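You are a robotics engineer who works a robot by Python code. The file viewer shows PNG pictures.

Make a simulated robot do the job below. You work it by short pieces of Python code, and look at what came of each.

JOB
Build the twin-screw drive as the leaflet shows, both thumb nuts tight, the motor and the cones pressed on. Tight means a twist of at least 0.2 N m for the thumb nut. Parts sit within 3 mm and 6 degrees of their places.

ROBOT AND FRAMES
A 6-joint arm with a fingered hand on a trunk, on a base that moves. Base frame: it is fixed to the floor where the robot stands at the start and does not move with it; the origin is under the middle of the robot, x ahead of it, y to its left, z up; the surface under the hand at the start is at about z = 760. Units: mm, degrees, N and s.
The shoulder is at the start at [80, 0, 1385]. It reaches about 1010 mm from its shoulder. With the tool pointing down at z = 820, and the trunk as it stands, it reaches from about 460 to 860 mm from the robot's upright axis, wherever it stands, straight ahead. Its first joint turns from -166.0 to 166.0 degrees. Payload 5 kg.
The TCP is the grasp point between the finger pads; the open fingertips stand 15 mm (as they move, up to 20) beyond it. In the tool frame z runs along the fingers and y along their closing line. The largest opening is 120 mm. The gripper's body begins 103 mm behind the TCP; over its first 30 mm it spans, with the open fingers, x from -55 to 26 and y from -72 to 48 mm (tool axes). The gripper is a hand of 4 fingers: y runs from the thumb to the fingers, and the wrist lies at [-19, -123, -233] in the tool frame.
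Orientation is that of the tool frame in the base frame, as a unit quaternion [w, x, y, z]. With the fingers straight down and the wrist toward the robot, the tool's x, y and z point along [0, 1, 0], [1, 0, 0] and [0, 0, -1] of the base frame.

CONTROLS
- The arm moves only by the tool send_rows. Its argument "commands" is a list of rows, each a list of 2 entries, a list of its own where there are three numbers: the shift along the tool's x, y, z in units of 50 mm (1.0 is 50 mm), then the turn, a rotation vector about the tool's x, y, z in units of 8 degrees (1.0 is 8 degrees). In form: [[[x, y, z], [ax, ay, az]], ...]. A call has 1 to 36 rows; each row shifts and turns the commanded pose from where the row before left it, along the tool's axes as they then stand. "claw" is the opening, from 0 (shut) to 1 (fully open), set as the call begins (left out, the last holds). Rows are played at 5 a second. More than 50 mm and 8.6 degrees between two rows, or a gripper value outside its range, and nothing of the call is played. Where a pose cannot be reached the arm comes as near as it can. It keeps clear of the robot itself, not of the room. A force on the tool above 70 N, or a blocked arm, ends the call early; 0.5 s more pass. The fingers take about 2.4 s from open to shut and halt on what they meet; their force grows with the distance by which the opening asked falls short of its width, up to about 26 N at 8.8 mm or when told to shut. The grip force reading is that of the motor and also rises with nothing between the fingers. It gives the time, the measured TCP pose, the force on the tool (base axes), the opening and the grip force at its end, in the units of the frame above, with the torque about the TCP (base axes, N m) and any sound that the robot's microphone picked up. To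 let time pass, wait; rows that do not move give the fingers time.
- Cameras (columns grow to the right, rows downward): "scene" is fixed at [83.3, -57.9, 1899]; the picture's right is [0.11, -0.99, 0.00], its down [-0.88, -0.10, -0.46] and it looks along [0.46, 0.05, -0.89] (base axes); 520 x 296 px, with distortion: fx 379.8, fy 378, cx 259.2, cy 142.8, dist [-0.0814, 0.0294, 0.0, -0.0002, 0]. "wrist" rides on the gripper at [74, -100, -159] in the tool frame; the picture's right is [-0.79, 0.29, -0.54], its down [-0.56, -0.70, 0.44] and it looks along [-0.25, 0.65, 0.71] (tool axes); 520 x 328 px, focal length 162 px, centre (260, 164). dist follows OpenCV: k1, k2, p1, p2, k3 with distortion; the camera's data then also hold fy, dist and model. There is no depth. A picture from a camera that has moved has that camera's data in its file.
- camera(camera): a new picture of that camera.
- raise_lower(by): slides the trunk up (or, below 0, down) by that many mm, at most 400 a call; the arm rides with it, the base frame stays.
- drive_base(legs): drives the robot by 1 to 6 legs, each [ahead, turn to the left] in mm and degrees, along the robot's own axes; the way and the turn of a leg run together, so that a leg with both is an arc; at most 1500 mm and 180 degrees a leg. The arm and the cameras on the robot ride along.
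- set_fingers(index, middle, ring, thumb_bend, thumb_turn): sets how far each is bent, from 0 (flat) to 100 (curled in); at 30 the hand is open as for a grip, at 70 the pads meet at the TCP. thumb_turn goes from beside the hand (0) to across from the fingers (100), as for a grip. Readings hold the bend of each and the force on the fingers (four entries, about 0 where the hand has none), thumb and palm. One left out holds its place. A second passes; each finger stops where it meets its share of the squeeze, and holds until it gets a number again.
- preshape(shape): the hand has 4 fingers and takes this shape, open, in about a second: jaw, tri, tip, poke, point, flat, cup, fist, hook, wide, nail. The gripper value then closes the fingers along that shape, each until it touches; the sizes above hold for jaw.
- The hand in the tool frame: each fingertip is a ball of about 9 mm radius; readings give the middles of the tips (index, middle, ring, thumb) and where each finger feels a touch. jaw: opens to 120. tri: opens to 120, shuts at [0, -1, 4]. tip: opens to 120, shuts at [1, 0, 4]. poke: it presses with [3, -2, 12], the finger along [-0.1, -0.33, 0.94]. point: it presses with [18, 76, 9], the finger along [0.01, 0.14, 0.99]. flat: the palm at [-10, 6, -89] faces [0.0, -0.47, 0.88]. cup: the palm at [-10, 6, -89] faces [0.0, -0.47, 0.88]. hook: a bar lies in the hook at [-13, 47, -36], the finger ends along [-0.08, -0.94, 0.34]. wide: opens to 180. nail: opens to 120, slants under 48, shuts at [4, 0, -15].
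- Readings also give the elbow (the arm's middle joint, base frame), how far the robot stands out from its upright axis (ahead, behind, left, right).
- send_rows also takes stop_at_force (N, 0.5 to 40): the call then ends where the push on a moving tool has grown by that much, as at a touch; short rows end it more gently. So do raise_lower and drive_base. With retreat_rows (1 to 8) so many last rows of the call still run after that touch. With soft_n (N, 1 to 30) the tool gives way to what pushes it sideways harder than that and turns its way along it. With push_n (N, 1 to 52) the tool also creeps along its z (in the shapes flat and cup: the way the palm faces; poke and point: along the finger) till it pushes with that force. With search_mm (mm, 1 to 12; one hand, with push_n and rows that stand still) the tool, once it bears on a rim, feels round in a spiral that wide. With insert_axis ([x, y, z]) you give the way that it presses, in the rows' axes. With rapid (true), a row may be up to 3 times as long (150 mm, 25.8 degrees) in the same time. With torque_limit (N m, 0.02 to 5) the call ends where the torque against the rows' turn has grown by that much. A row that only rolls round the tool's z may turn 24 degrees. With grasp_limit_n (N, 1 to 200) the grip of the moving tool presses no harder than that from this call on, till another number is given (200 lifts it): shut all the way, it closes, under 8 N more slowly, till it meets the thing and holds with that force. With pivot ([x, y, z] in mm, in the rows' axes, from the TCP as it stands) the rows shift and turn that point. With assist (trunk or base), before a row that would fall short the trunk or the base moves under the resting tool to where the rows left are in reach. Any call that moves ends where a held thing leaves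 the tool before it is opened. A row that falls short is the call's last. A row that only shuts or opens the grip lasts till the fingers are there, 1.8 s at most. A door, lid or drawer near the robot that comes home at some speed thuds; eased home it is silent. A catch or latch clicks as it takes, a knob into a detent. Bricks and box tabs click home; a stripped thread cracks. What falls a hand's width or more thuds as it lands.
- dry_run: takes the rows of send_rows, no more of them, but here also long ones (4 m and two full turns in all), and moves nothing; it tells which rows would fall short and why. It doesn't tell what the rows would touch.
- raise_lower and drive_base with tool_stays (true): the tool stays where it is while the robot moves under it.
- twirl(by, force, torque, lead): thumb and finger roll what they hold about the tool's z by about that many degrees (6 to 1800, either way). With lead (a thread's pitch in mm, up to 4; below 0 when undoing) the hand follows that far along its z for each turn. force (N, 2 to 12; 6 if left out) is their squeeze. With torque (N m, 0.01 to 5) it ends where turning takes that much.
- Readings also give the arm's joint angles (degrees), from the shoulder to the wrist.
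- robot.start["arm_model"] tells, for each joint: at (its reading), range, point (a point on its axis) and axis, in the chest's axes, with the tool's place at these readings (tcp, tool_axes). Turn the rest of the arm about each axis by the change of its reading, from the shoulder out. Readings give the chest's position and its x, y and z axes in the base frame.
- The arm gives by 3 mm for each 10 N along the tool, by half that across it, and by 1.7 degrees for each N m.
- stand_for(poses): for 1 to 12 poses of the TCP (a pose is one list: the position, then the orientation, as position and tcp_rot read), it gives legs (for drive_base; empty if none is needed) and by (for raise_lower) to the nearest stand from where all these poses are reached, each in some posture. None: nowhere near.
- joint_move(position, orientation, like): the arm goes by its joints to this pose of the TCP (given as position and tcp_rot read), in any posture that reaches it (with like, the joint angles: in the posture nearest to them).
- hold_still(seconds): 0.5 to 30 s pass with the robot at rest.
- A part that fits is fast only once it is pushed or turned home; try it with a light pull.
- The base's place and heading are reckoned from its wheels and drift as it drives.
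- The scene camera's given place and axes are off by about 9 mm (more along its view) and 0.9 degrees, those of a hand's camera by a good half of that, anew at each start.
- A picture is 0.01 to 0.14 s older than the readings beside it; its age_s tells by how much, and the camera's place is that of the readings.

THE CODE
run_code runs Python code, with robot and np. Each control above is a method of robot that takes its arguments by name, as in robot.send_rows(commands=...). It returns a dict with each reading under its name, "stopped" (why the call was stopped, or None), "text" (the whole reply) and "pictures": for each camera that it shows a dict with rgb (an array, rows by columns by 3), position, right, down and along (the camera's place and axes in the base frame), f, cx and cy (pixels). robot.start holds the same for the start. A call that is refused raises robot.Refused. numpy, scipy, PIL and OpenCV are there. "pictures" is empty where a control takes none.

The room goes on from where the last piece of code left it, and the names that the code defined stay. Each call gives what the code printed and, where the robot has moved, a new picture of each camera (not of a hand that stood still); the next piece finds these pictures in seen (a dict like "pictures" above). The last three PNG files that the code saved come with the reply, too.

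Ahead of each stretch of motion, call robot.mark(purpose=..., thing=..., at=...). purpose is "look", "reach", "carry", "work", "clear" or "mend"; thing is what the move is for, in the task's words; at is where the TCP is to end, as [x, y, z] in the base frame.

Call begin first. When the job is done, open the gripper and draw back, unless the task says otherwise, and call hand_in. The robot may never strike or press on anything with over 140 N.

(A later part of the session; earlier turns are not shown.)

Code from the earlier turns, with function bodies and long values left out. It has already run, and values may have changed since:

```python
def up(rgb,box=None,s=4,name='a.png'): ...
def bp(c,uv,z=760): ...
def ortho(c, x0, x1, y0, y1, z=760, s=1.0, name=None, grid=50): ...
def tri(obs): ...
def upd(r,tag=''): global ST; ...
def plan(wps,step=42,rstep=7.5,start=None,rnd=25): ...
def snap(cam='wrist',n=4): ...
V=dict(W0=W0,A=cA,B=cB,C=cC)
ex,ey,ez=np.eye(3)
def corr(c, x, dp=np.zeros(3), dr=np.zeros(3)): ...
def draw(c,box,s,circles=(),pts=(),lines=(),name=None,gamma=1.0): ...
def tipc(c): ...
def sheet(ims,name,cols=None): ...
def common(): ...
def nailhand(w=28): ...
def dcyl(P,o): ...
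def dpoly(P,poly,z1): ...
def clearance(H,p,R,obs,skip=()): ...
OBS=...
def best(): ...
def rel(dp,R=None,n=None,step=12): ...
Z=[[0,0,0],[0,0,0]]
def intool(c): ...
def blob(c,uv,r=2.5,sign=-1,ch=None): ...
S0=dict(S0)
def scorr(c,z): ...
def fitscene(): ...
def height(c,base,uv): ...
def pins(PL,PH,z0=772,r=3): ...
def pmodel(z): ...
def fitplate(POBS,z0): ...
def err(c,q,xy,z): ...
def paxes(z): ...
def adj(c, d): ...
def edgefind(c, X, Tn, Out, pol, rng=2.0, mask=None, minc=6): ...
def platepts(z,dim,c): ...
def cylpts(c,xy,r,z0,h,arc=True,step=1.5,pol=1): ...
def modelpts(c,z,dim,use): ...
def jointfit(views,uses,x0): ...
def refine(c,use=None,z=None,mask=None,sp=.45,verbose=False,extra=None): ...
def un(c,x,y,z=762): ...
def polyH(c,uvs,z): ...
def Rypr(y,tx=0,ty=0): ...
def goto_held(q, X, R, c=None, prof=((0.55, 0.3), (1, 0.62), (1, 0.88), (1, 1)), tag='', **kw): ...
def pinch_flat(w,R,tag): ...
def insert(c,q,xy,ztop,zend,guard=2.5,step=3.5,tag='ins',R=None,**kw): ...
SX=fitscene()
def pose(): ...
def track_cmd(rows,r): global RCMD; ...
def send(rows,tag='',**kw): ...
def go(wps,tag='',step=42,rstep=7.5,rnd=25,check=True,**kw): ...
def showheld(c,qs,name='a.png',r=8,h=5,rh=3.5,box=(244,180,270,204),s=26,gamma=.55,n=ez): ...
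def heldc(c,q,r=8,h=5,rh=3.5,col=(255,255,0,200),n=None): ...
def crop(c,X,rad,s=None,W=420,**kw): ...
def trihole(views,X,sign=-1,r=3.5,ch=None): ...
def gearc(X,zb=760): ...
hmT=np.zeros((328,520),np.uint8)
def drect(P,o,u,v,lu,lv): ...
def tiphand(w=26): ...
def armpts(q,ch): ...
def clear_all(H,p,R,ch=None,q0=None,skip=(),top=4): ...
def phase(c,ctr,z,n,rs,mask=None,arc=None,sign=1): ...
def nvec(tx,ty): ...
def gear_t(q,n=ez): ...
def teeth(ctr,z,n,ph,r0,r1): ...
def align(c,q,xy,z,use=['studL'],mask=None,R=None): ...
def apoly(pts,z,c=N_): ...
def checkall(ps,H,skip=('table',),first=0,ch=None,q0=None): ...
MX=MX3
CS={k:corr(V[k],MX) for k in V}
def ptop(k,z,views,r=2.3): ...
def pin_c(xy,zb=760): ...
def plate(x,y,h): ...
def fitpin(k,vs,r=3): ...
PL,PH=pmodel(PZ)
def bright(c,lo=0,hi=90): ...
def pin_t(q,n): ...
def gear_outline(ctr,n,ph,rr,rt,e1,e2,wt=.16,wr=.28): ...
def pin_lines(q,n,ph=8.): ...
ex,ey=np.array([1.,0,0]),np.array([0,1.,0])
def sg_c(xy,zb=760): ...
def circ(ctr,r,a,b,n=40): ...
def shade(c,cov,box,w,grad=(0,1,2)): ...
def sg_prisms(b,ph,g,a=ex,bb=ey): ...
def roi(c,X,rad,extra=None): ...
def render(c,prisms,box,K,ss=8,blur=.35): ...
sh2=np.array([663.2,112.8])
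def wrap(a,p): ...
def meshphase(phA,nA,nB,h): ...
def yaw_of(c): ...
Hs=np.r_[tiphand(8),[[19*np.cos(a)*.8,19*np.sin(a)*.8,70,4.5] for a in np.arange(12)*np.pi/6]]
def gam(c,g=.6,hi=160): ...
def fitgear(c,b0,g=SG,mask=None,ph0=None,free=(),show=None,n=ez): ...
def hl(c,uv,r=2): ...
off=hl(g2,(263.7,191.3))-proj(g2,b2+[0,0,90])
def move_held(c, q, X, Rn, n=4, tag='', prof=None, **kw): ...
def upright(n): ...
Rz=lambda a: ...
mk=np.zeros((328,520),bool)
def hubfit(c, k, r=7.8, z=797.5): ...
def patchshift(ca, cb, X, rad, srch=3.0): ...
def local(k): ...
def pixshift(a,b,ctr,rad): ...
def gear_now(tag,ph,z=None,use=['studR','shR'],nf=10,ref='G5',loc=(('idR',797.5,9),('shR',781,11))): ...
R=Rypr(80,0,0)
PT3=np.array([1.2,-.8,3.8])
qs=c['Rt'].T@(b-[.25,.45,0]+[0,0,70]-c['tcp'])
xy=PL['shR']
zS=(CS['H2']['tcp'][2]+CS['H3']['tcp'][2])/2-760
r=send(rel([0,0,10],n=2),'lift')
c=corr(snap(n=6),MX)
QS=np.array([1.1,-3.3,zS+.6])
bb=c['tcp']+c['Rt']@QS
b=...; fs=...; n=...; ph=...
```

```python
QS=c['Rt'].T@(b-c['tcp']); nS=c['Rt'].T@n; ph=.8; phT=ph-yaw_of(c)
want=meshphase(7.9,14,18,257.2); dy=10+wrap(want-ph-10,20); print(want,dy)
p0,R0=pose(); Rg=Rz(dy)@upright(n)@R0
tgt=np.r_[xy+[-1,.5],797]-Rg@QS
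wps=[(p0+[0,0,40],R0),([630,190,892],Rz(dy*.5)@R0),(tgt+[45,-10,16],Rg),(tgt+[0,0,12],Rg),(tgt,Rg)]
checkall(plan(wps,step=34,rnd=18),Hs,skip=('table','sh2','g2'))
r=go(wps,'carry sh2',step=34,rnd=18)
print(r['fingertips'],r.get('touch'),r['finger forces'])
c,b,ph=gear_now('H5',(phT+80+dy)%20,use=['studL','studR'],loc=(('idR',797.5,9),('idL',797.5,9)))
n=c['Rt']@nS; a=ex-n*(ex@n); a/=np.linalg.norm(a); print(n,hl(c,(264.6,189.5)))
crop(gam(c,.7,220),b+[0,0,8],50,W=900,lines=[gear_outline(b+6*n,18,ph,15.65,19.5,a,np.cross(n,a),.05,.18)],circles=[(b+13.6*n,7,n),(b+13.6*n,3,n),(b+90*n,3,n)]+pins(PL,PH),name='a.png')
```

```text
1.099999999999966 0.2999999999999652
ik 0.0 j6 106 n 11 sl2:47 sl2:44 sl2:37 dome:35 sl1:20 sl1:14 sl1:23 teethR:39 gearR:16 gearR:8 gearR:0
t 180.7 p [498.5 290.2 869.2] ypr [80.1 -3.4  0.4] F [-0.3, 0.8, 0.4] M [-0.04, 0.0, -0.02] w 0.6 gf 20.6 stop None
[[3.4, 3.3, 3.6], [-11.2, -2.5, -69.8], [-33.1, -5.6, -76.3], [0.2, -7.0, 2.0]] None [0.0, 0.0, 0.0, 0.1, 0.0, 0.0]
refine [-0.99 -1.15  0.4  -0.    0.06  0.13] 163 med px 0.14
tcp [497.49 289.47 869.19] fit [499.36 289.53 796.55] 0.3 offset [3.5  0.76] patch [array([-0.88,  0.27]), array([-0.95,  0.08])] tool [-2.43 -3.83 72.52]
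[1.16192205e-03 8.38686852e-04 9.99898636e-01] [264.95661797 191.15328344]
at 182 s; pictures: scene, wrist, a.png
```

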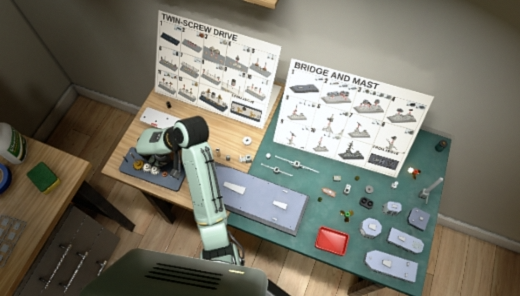

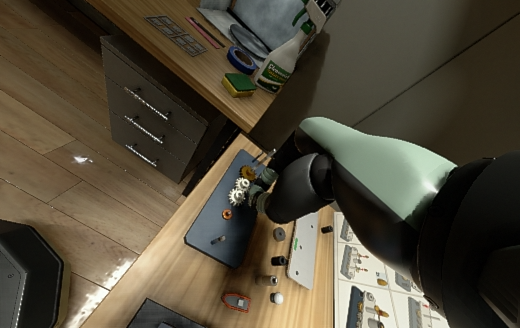

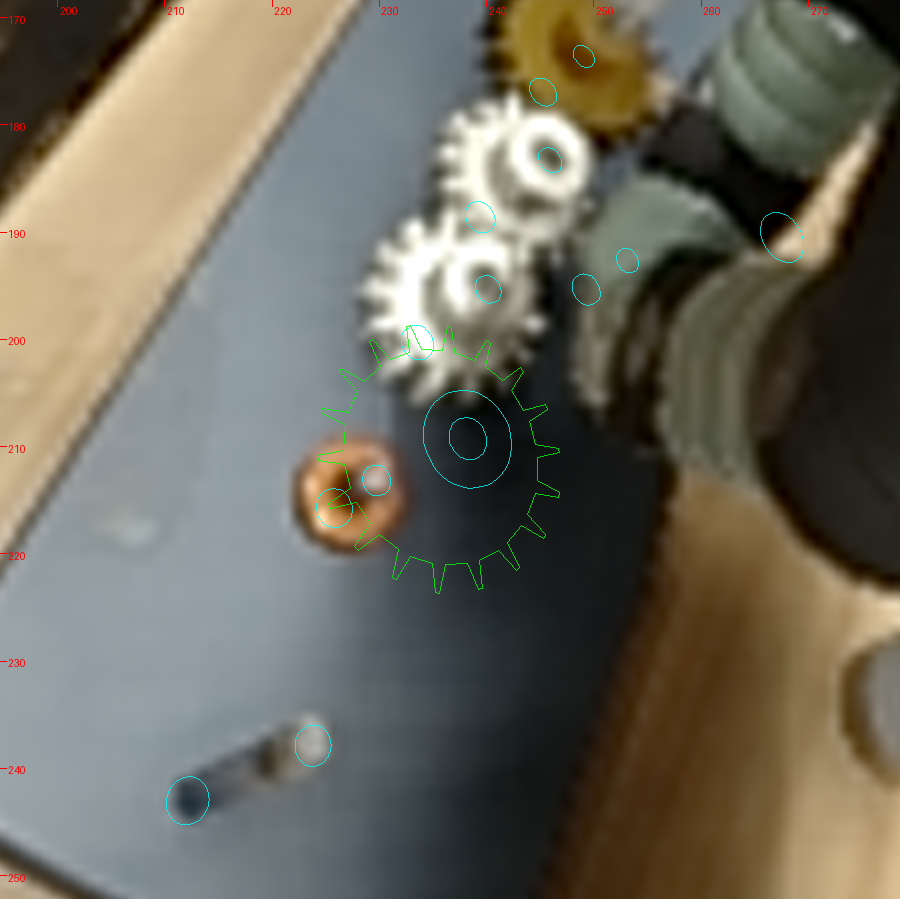

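```python
print(r['text'])
s=scorr(snap('scene',n=6),SX); CS['S_drop']=s
up(s['rgb'],(100,90,290,220),5.4,'a.png')
up(c['rgb'],(180,180,380,328),5,'b.png')
```

```text
time: 180.7
position: [498.5, 290.2, 869.2]
tcp_rot: [-0.001, 0.086, 0.996, 0.03]
ft_force: [-0.3, 0.8, 0.4]
moment: [-0.04, 0.0, -0.02]
grip_width: 0.6
finger_force: 20.6
shape: tip
bend: [71.0, 100.0, 100.0, 69.0, 100.0]
finger forces: [0.0, 0.0, 0.0, 0.1, 0.0, 0.0]
fingertips: [[3.4, 3.3, 3.6], [-11.2, -2.5, -69.8], [-33.1, -5.6, -76.3], [0.2, -7.0, 2.0]]
joint angles: [-20.1, 15.1, 0.0, 110.9, 35.0, -100.8, -45.2]
elbow: [215.7, 46.5, 927.9]
joints allow a turn about the tool's z of: [110.0, -30.0]
trunk travel left (down, up): [-588.0, 252.0]
robot x, y, heading: [-0.8, 0.2, -0.1]
stands out: [559.0, 296.0, 338.0, 338.0]
chest position: [-0.6, 0.1, 1309.2]
chest axes: [[1.0, 0.0, -0.0001], [0.0, 1.0, 0.0], [0.0001, 0.0, 1.0]]
at 183 s; pictures: a.png, b.png
```

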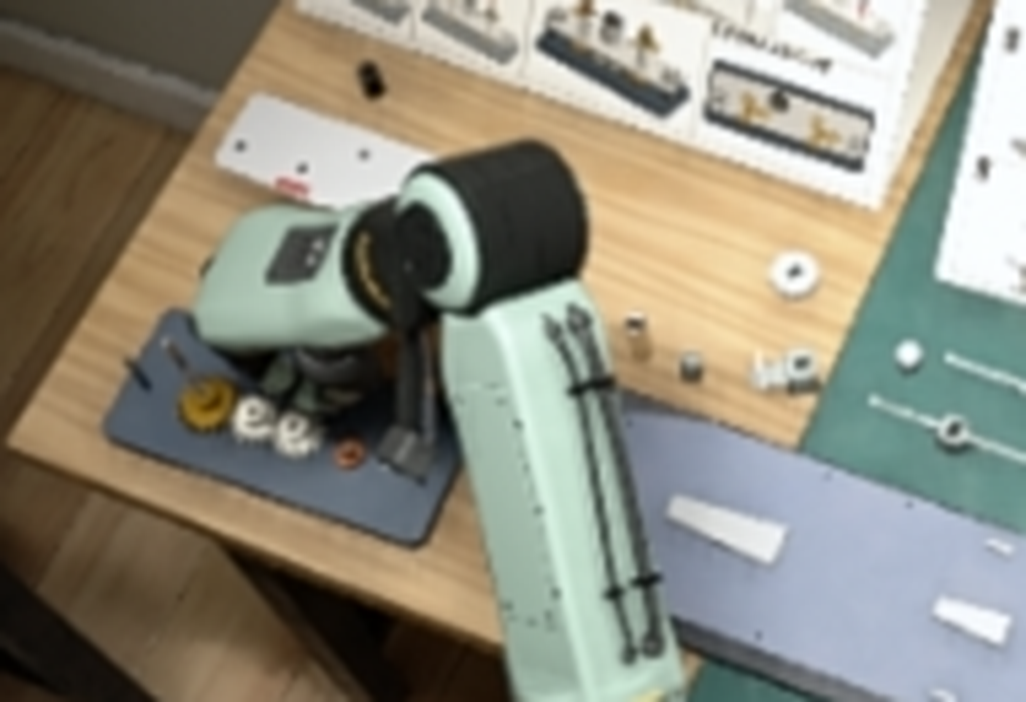

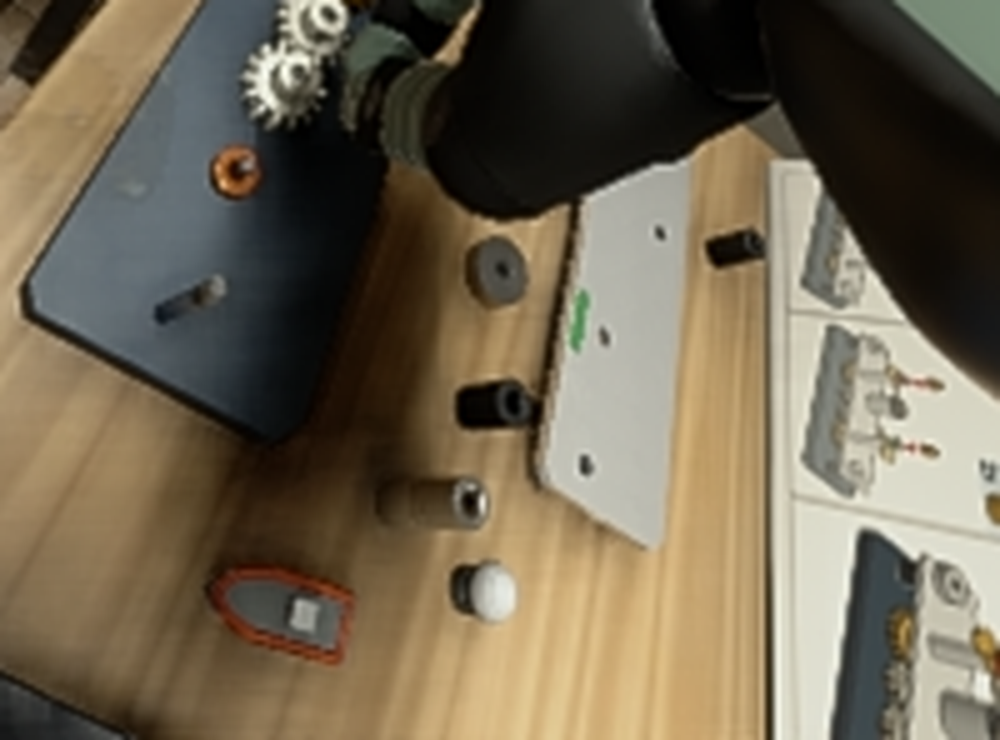

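```python
A=ortho(s,400,850,-50,470,z=760,s=1.); B=ortho(c,400,850,-50,470,z=760,s=1.)
sheet([A,B],'a.png')
up(s['rgb'],(0,0,520,296),2,'b.png')
```

```text
at 183 s; pictures: a.png, b.png
```

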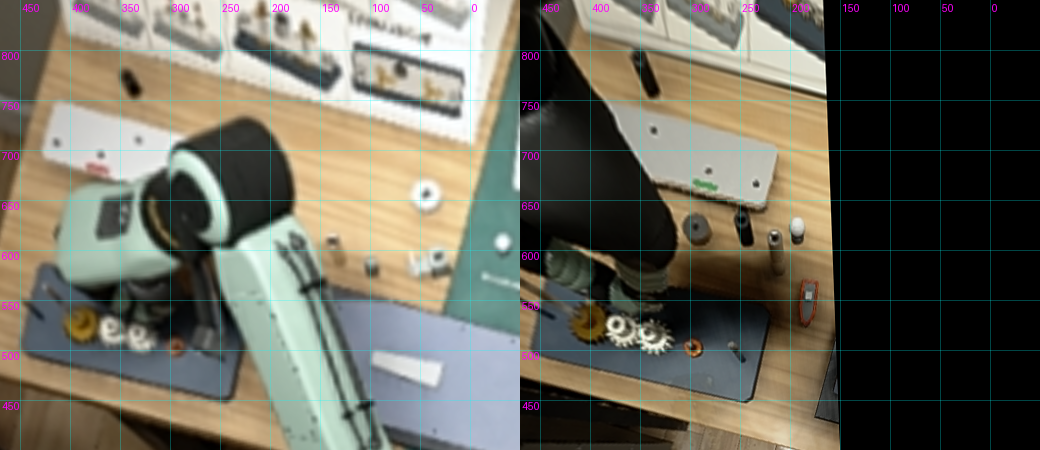

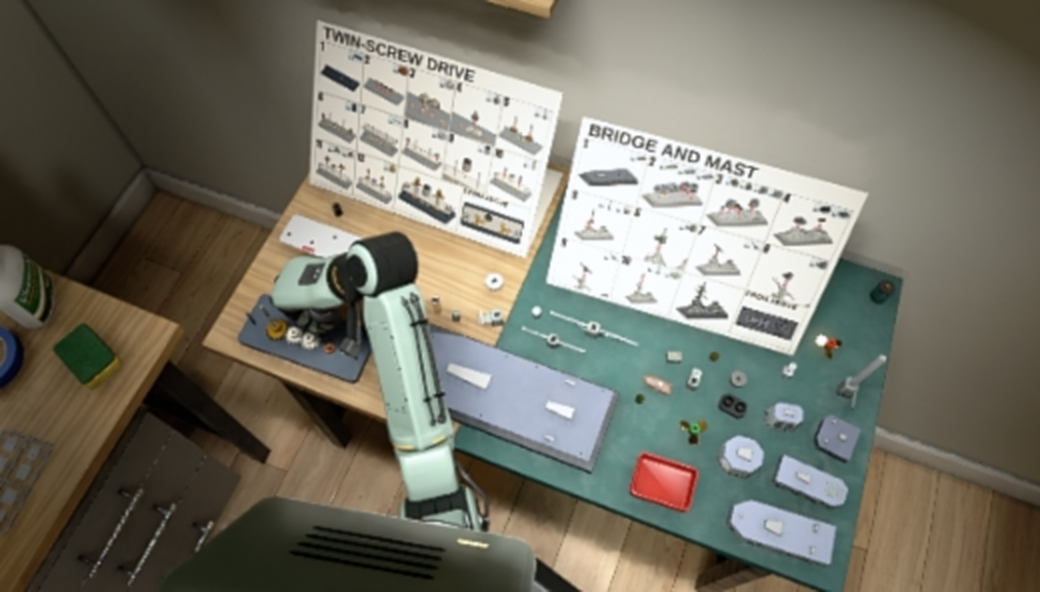

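```python
rr=robot.camera(camera='scene'); print(rr['text'][:600])
s2=scorr(snap('scene',n=8),SX); w2=corr(snap(n=8),MX)
ds=np.abs(s2['rgb']-s['rgb']).max(-1); dw=np.abs(w2['rgb']-c['rgb']).max(-1); print(ds.max(),np.unravel_index(ds.argmax(),ds.shape),dw.max(),np.unravel_index(dw.argmax(),dw.shape))
up(gam(w2,.6,255)['rgb'],(0,0,520,328),2.4,'a.png')
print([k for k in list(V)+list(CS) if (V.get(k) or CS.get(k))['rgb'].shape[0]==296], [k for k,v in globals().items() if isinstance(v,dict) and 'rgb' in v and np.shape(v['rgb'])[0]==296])
```

```text
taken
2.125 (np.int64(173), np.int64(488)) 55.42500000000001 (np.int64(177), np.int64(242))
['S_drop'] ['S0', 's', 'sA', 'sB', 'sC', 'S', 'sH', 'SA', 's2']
at 183 s; pictures: a.png
```

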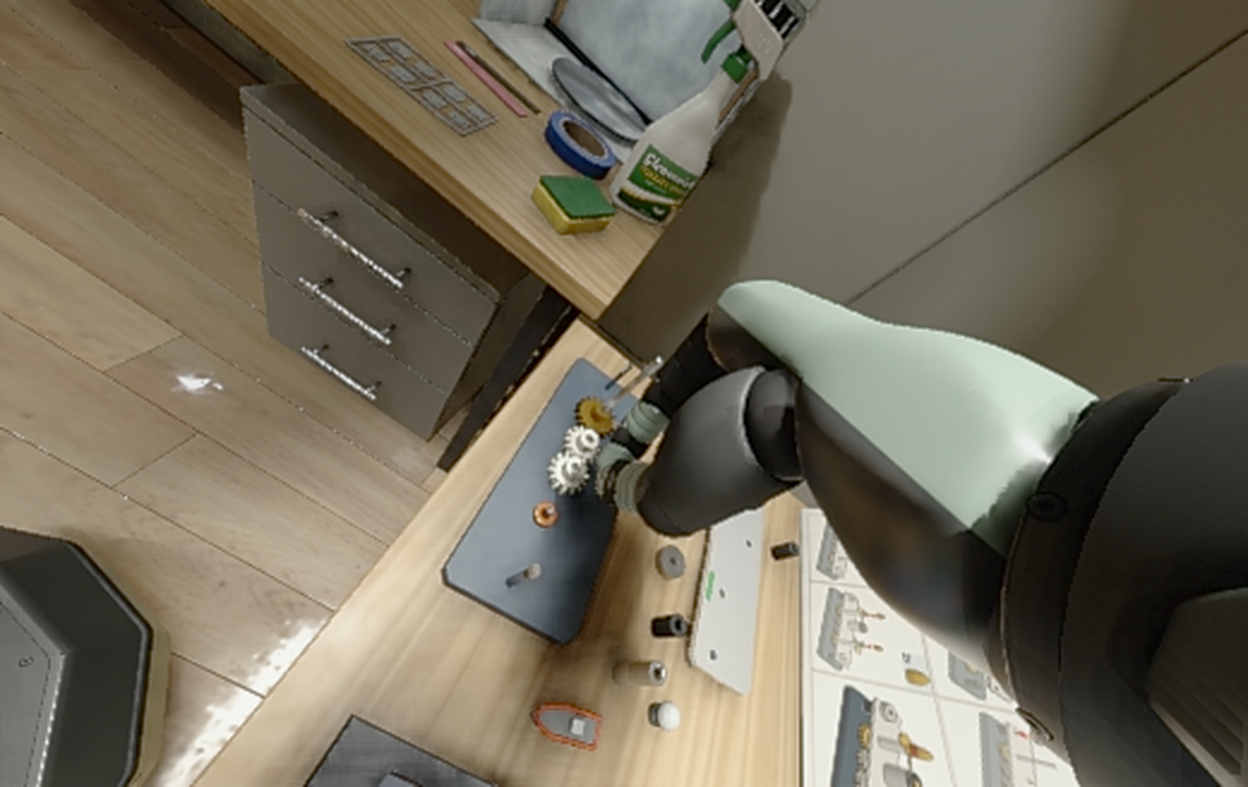

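```python
r=upd(robot.hold_still(seconds=0.5)); print(r['text'])
w=refine(w2,use=['studL','studR'],mask=hmT)
cs=[(np.r_[OBS[k][0],OBS[k][1],OBS[k][3]],OBS[k][2]) for k in('dome','sl1','sp2','sp1','nut1','sh1')]
draw(gam(w,.7,255),(200,140,340,328),5.3,circles=cs,name='a.png')
A=draw(CS['S_drop'],(130,110,290,230),3.2); B=draw(scorr(S0,SX) if 'tcp' not in S0 else S0,(130,110,290,230),3.2)
sheet([A,B],'b.png')
```

```text
time: 183.0
position: [498.7, 290.1, 869.2]
tcp_rot: [-0.001, 0.087, 0.996, 0.03]
ft_force: [0.1, 0.2, -0.4]
mean force: [0.1, 0.21, 0.21]
moment: [0.0, 0.04, 0.02]
grip_width: 0.5
finger_force: 20.3
shape: tip
bend: [71.0, 100.0, 100.0, 69.0, 100.0]
finger forces: [0.0, 0.0, 0.0, 0.1, 0.0, 0.1]
fingertips: [[3.4, 3.3, 3.6], [-11.2, -2.5, -69.8], [-33.1, -5.6, -76.3], [-1.3, -7.3, 1.9]]
joint angles: [-20.1, 15.1, 0.0, 110.8, 35.1, -100.9, -45.2]
elbow: [215.7, 46.5, 927.9]
trunk travel left (down, up): [-588.0, 252.0]
robot x, y, heading: [-0.8, 0.2, -0.1]
stands out: [559.0, 296.0, 338.0, 338.0]
chest position: [-0.6, 0.2, 1309.1]
chest axes: [[1.0, 0.0, 0.0], [0.0, 1.0, -0.0001], [0.0, 0.0001, 1.0]]
refine [-0.96 -1.21  0.44 -0.    0.05  0.13] 162 med px 0.15
at 183 s; pictures: scene, wrist, a.png, b.png
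```

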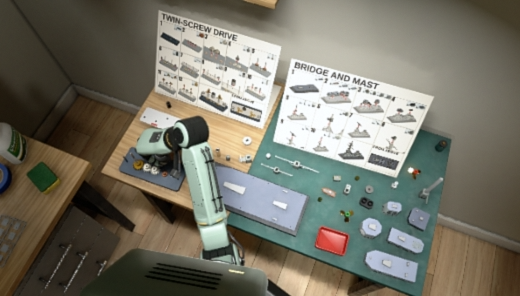

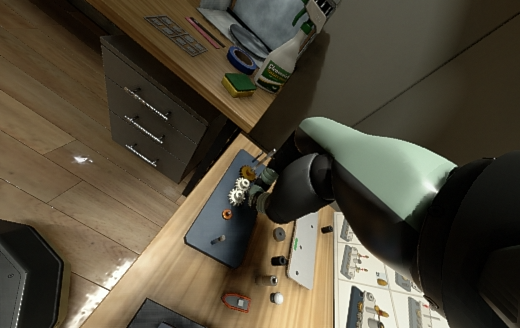

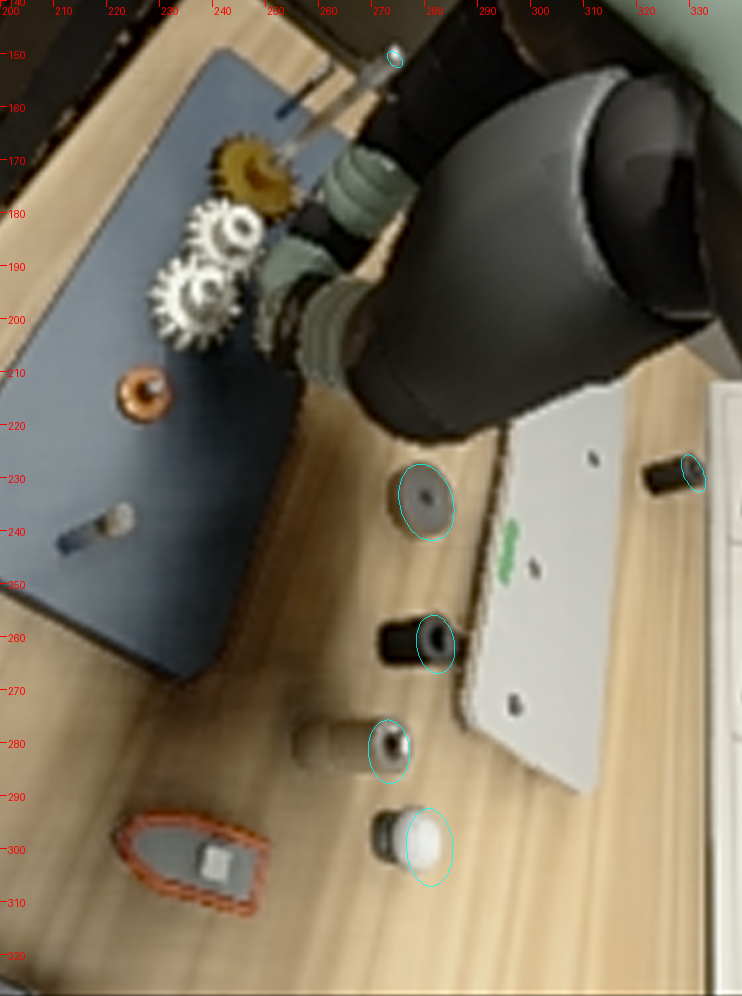

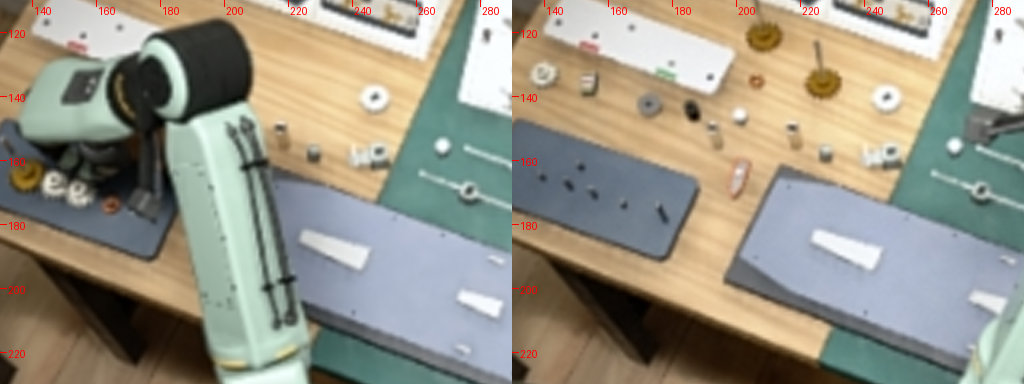

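```python
p0,R0=pose(); R=Rypr(60,0,0)
wps=[(p0+[10,-10,35],R0),([585,190,935],R)]
checkall(plan(wps),tiphand(27),skip=('table','sh2','g2'))
robot.mark(purpose='mend',thing='shaft gear',at=[585,190,935])
r=go(wps,'look for sh2',claw=26/120)
c=corr(snap(n=6),MX); CS['M1']=c; s=scorr(snap('scene',n=6),SX); CS['S_M1']=s
up(gam(c,.7,255)['rgb'],(0,0,520,328),2.4,'a.png'); up(s['rgb'],(100,90,290,220),5.4,'b.png')
```

```text
ik 0.0 j6 108 n 6 sh1:58 sh1:82 studR:100 sl1:114 sl1:118 sl1:121
t 184.7 p [583.7 188.7 937.3] ypr [60.1 -0.2  0.1] F [-0.7, 0.1, 0.2] M [-0.01, 0.02, -0.01] w 27.0 gf 0.0 stop None
at 185 s; pictures: scene, wrist, a.png, b.png
```

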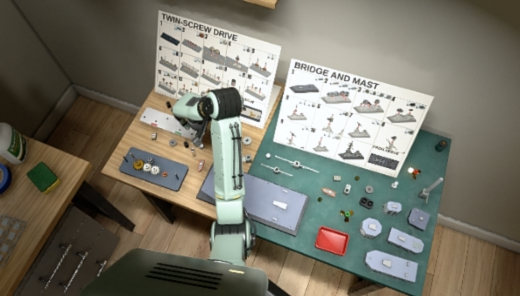

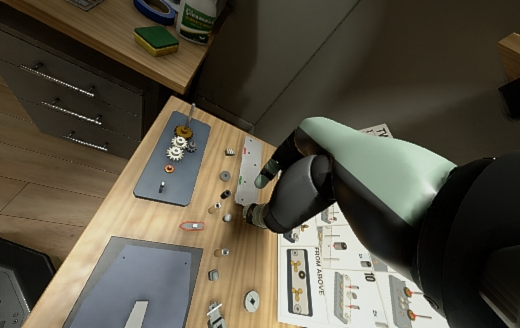

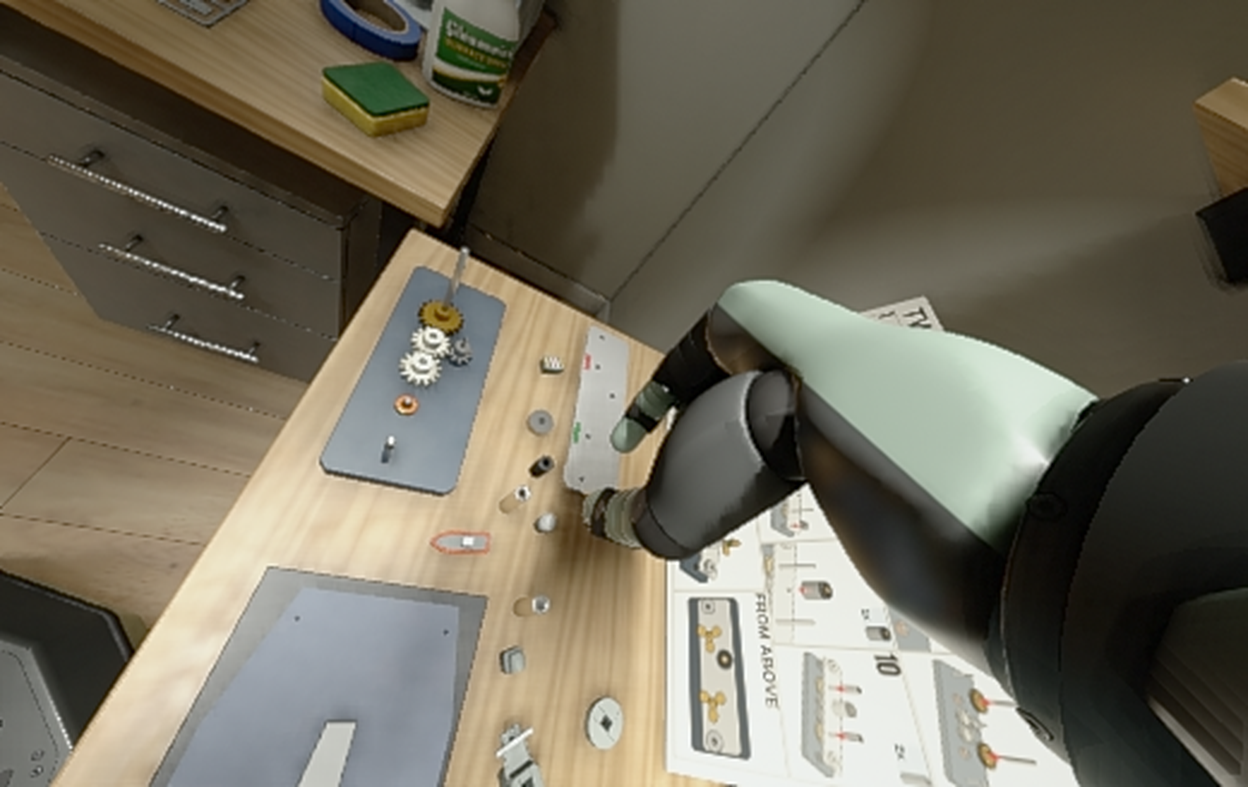

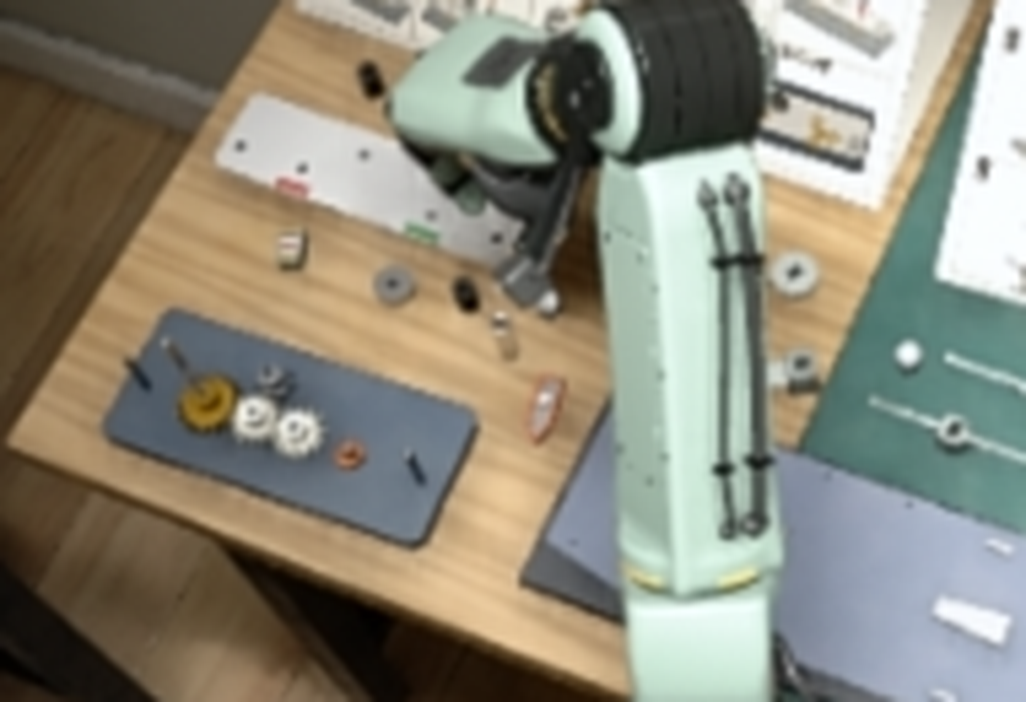

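```python
def dimg(a,b):
    A=np.asarray(a['rgb'],float); B=np.asarray(b['rgb'],float); B=B*np.median(A.sum(-1)+1)/np.median(B.sum(-1)+1)
    return np.clip(128+2.5*(A-B),0,255)
up(dimg(s,S0),(0,0,520,296),2.4,'a.png')
up(dimg(CS['S_drop'],S0),(0,0,520,296),2.4,'b.png')
up(dimg(w2,CS['H5']),(0,0,520,328),2.4,'c.png')
print(s['position'],S0['position'])
print(phase(w,PL['idR'],788,14,[13.5,14.3,15],arc=(230,100)),phase(w,PL['idL'],788,14,[13.5,14.3,15],arc=(170,60)))
```

```text
[  73.97220753  -54.62899865 1900.49654802] [  83.3  -57.9 1899. ]
(5.8, 19.7) (1.8, 21.4)
at 185 s; pictures: a.png, b.png, c.png
```

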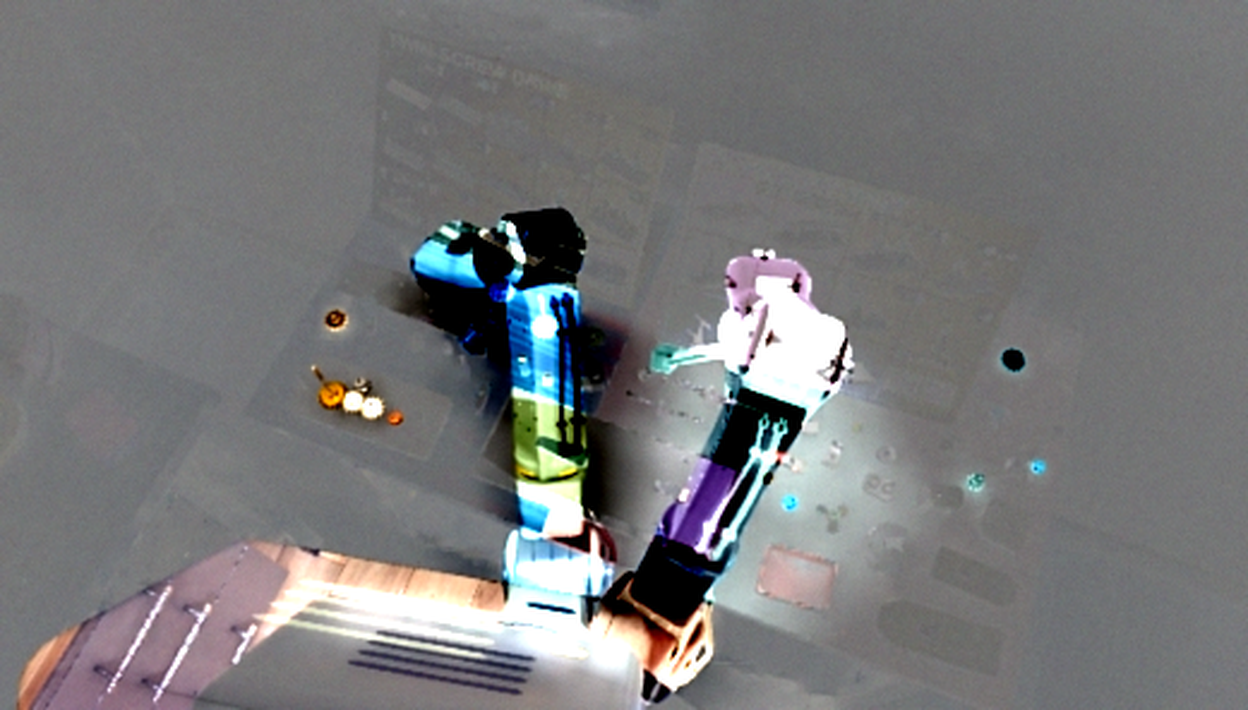

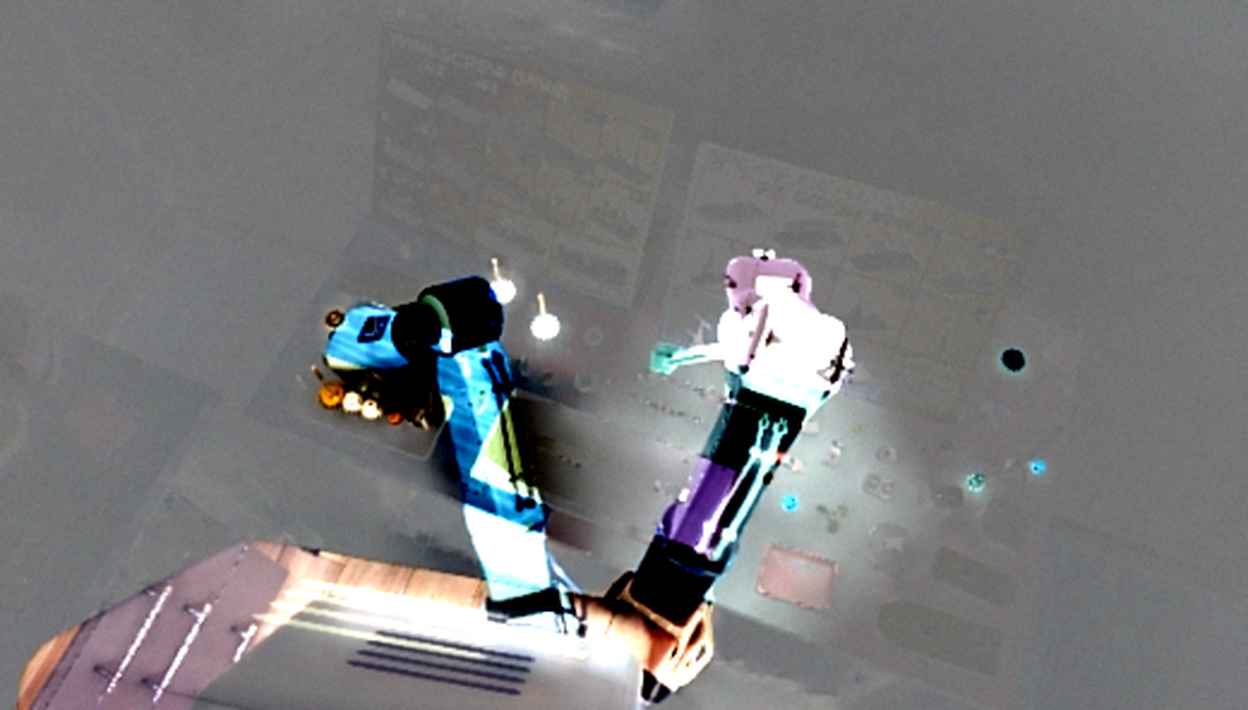

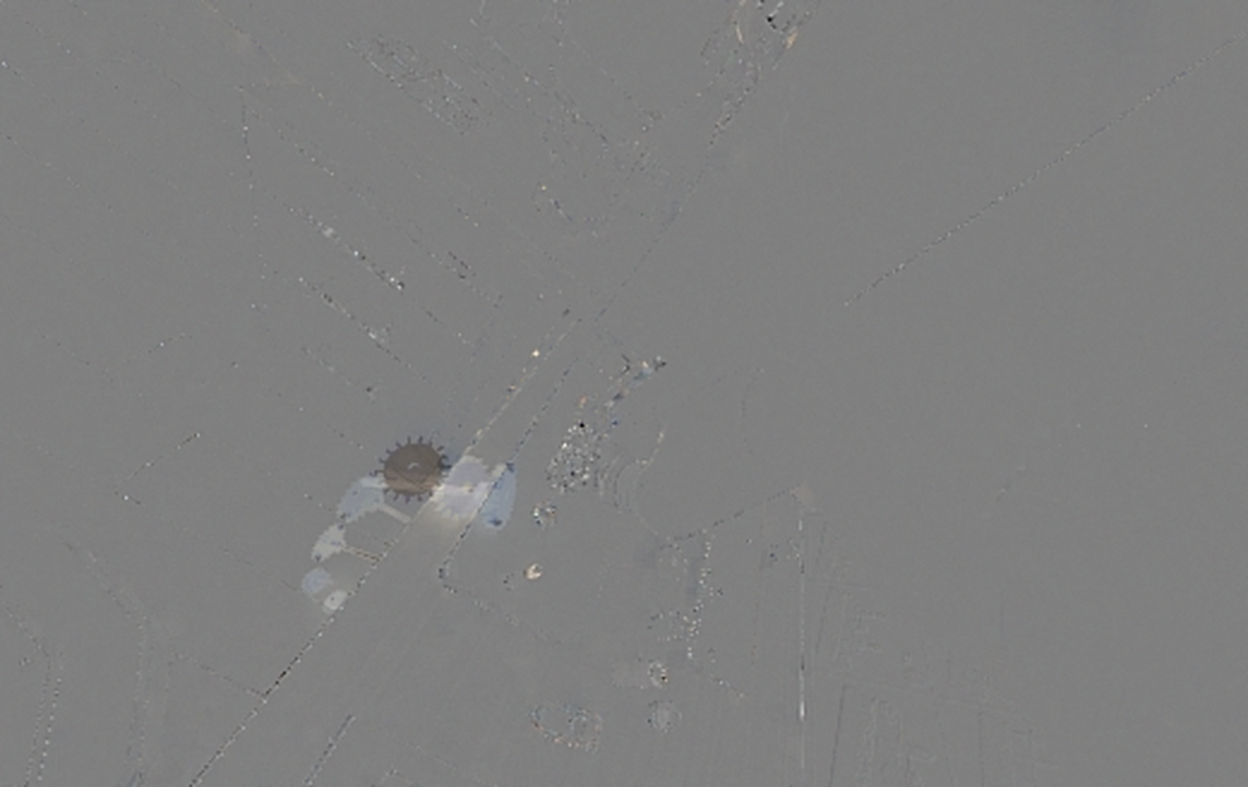

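```python
h5=CS['H5']
for uv in ((207,207),(192,203),(172,195),(150,207),(137,226),(131.5,242),(139.5,250)): print(uv,bp(h5,uv,780).round(0),bp(h5,uv,10).round(0))
ims=[ortho(gam(v,.7,200),100,800,-100,600,z=0,s=.74,grid=100) for v in (CS['S_drop'],CS['S_M1'],w,CS['M1'])]
sheet(ims,'a.png',cols=2)
up(dimg(w2,CS['H5']),(110,175,230,265),8,'b.png')
```

```text
(207, 207) [460. 289. 780.] [624. 599.  10.]
(192, 203) [436. 287. 780.] [530. 592.  10.]
(172, 195) [407. 289. 780.] [407. 598.  10.]
(150, 207) [390. 264. 780.] [338. 498.  10.]
(137, 226) [388. 239. 780.] [330. 395.  10.]
(131.5, 242) [391. 222. 780.] [345. 325.  10.]
(139.5, 250) [403. 216. 780.] [391. 301.  10.]
at 185 s; pictures: a.png, b.png
```

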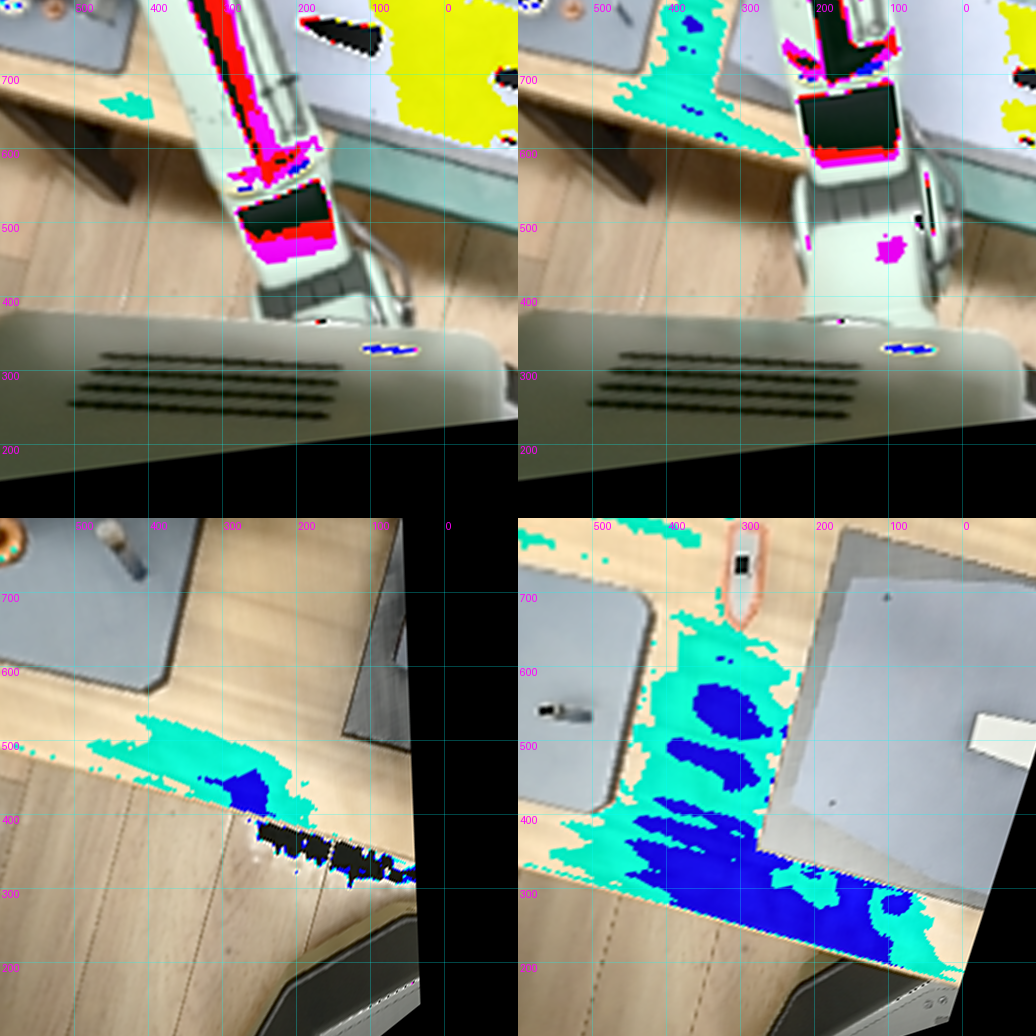

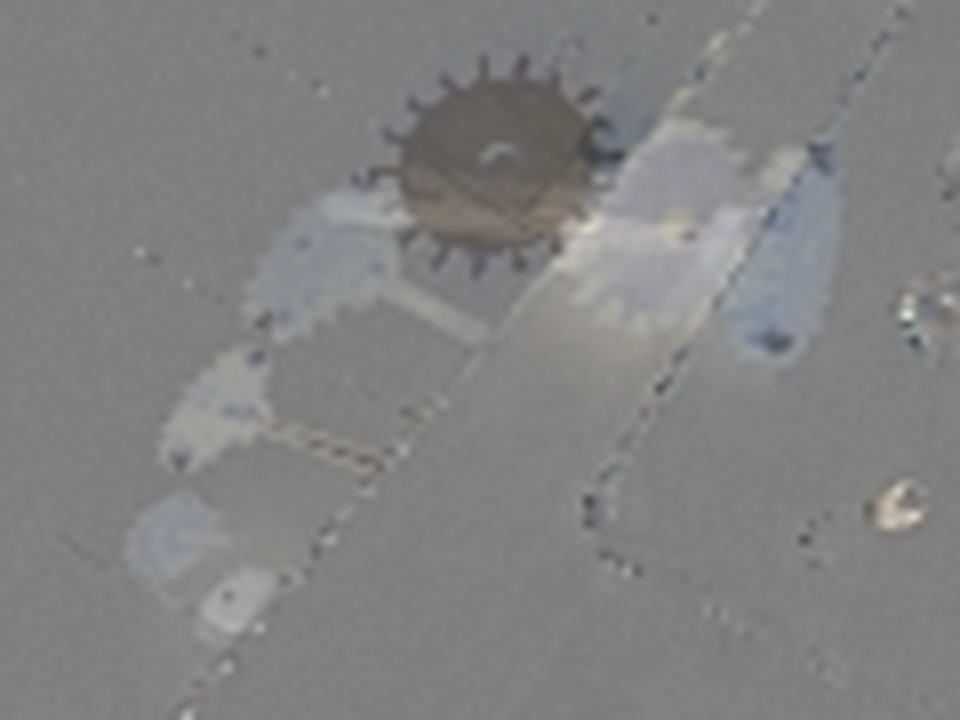

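```python
def gam(c,g=.6,hi=160,clip=False):
    o=dict(c); o['rgb']=255*(np.clip(np.asarray(c['rgb'],float),0,None)/hi)**g
    if clip: o['rgb']=np.clip(o['rgb'],0,255)
    return o
ims=[ortho(gam(v,.7,230,True),250,750,0,600,z=0,s=.86,grid=100) for v in (CS['S_drop'],CS['S_M1'],w,scorr(S0,SX))]
sheet(ims,'a.png',cols=2)
print(robot.start['text'][:3000]); print(robot.start['arm_model'])
```

```text
time: 0.0
position: [519.3, -136.0, 1049.1]
tcp_rot: [0.001, 0.707, 0.707, 0.002]
ft_force: [0.6, 0.5, 0.1]
moment: [-0.01, 0.01, -0.01]
grip_width: 119.7
finger_force: 0.1
shape: jaw
bend: [30.0, 30.0, 30.0, 30.0, 97.0]
finger forces: [0.0, 0.0, 0.0, 0.0, 0.1, 0.0]
fingertips: [[7.8, 67.5, 3.4], [-12.9, 68.5, 4.9], [-35.8, 69.7, 0.1], [-0.1, -68.9, 2.5]]
joint angles: [26.3, 16.2, 0.0, 134.2, 17.1, -115.2, -14.0]
elbow: [211.6, -66.7, 1007.3]
trunk travel left (down, up): [-664.0, 176.0]
robot x, y, heading: [-0.8, 0.2, -0.1]
stands out: [612.0, 296.0, 338.0, 338.0]
chest position: [0.4, -0.2, 1384.3]
chest axes: [[1.0, 0.0, -0.0001], [0.0, 1.0, 0.0], [0.0001, 0.0, 1.0]]
{'at': [26.25, 16.24, 0.0, 134.22, 17.15, -115.17, -13.97], 'range': [[-164.0, 164.0], [-66.0, 124.0], [0.0, 0.0], [2.0, 147.0], [-164.0, 164.0], [-115.0, 115.0], [-172.0, 172.0]], 'point': [[79.9, 0.1, 105.1], [79.9, 0.1, 0.1], [110.5, -15.0, -117.2], [215.4, -66.7, -380.0], [293.6, -105.4, -304.4], [395.8, -155.7, -103.3], [438.2, -155.8, -159.1]], 'axis': [[0.0001, 0.0, -1.0], [-0.4423, -0.8969, 0.0], [0.0, 0.0, 0.0], [-0.4423, -0.8969, 0.0], [0.4422, -0.2181, 0.87], [-0.1926, -0.9704, -0.1453], [0.6048, -0.0008, -0.7964]], 'slides': [False, False, False, False, False, False, False], 'tcp': [519.7, -136.5, -335.9], 'tool_axes': [[0.0005, 1.0, -0.0007], [1.0, -0.0005, 0.0038], [0.0038, -0.0007, -1.0]]}
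at 185 s; pictures: a.png
```

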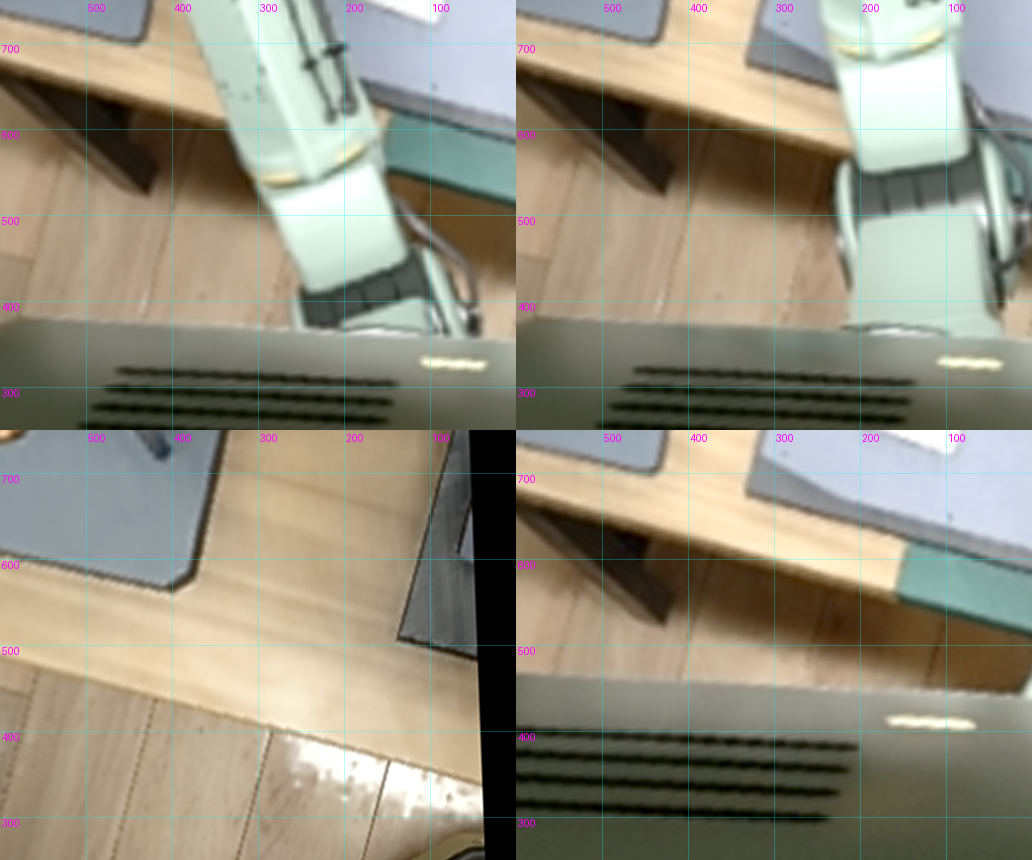

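```python
S0c=scorr(S0,SX); sM=CS['S_M1']
for nm,uv in (('table FL',(102.5,173.5)),('table BL',(155,91)),('front R',(410,296)),('table BR',(451,139)),('right edge',(419,294))): print(nm,bp(sM,uv,760).round(0))
for nm,uv in (('leg foot',(174,224)),('leg R foot',(349,289))): print(nm,bp(S0c,uv,0).round(0))
# side table corner by triangulation
print(tri([(sM,(90,163)),(CS['M1'],(184,92))]), tri([(sM,(90,163)),(w,(249.5,130))]))
ims=[ortho(gam(CS[k],.7,230,True),-900,900,-300,1500,z=0,s=.28,grid=200) for k in ('G5','P4','G4','M1')]
sheet(ims,'a.png',cols=2)
up(gam(CS['G5'],.7,255,True)['rgb'],(0,0,520,328),2.4,'b.png')
```

```text
table FL [481. 499. 760.]
table BL [820. 403. 760.]
front R [ 209. -480.  760.]
table BR [ 741. -657.  760.]
right edge [ 217. -506.  760.]
leg foot [524. 420.   0.]
leg R foot [ 304. -470.    0.]
(array([518.51022556, 561.77727455, 740.04412083]), [array([0.14, 0.61]), array([ 0.71, -0.22])]) (array([515.84896725, 560.84896209, 742.63908602]), [array([-0.13,  1.04]), array([1.2 , 0.27])])
at 185 s; pictures: a.png, b.png
```

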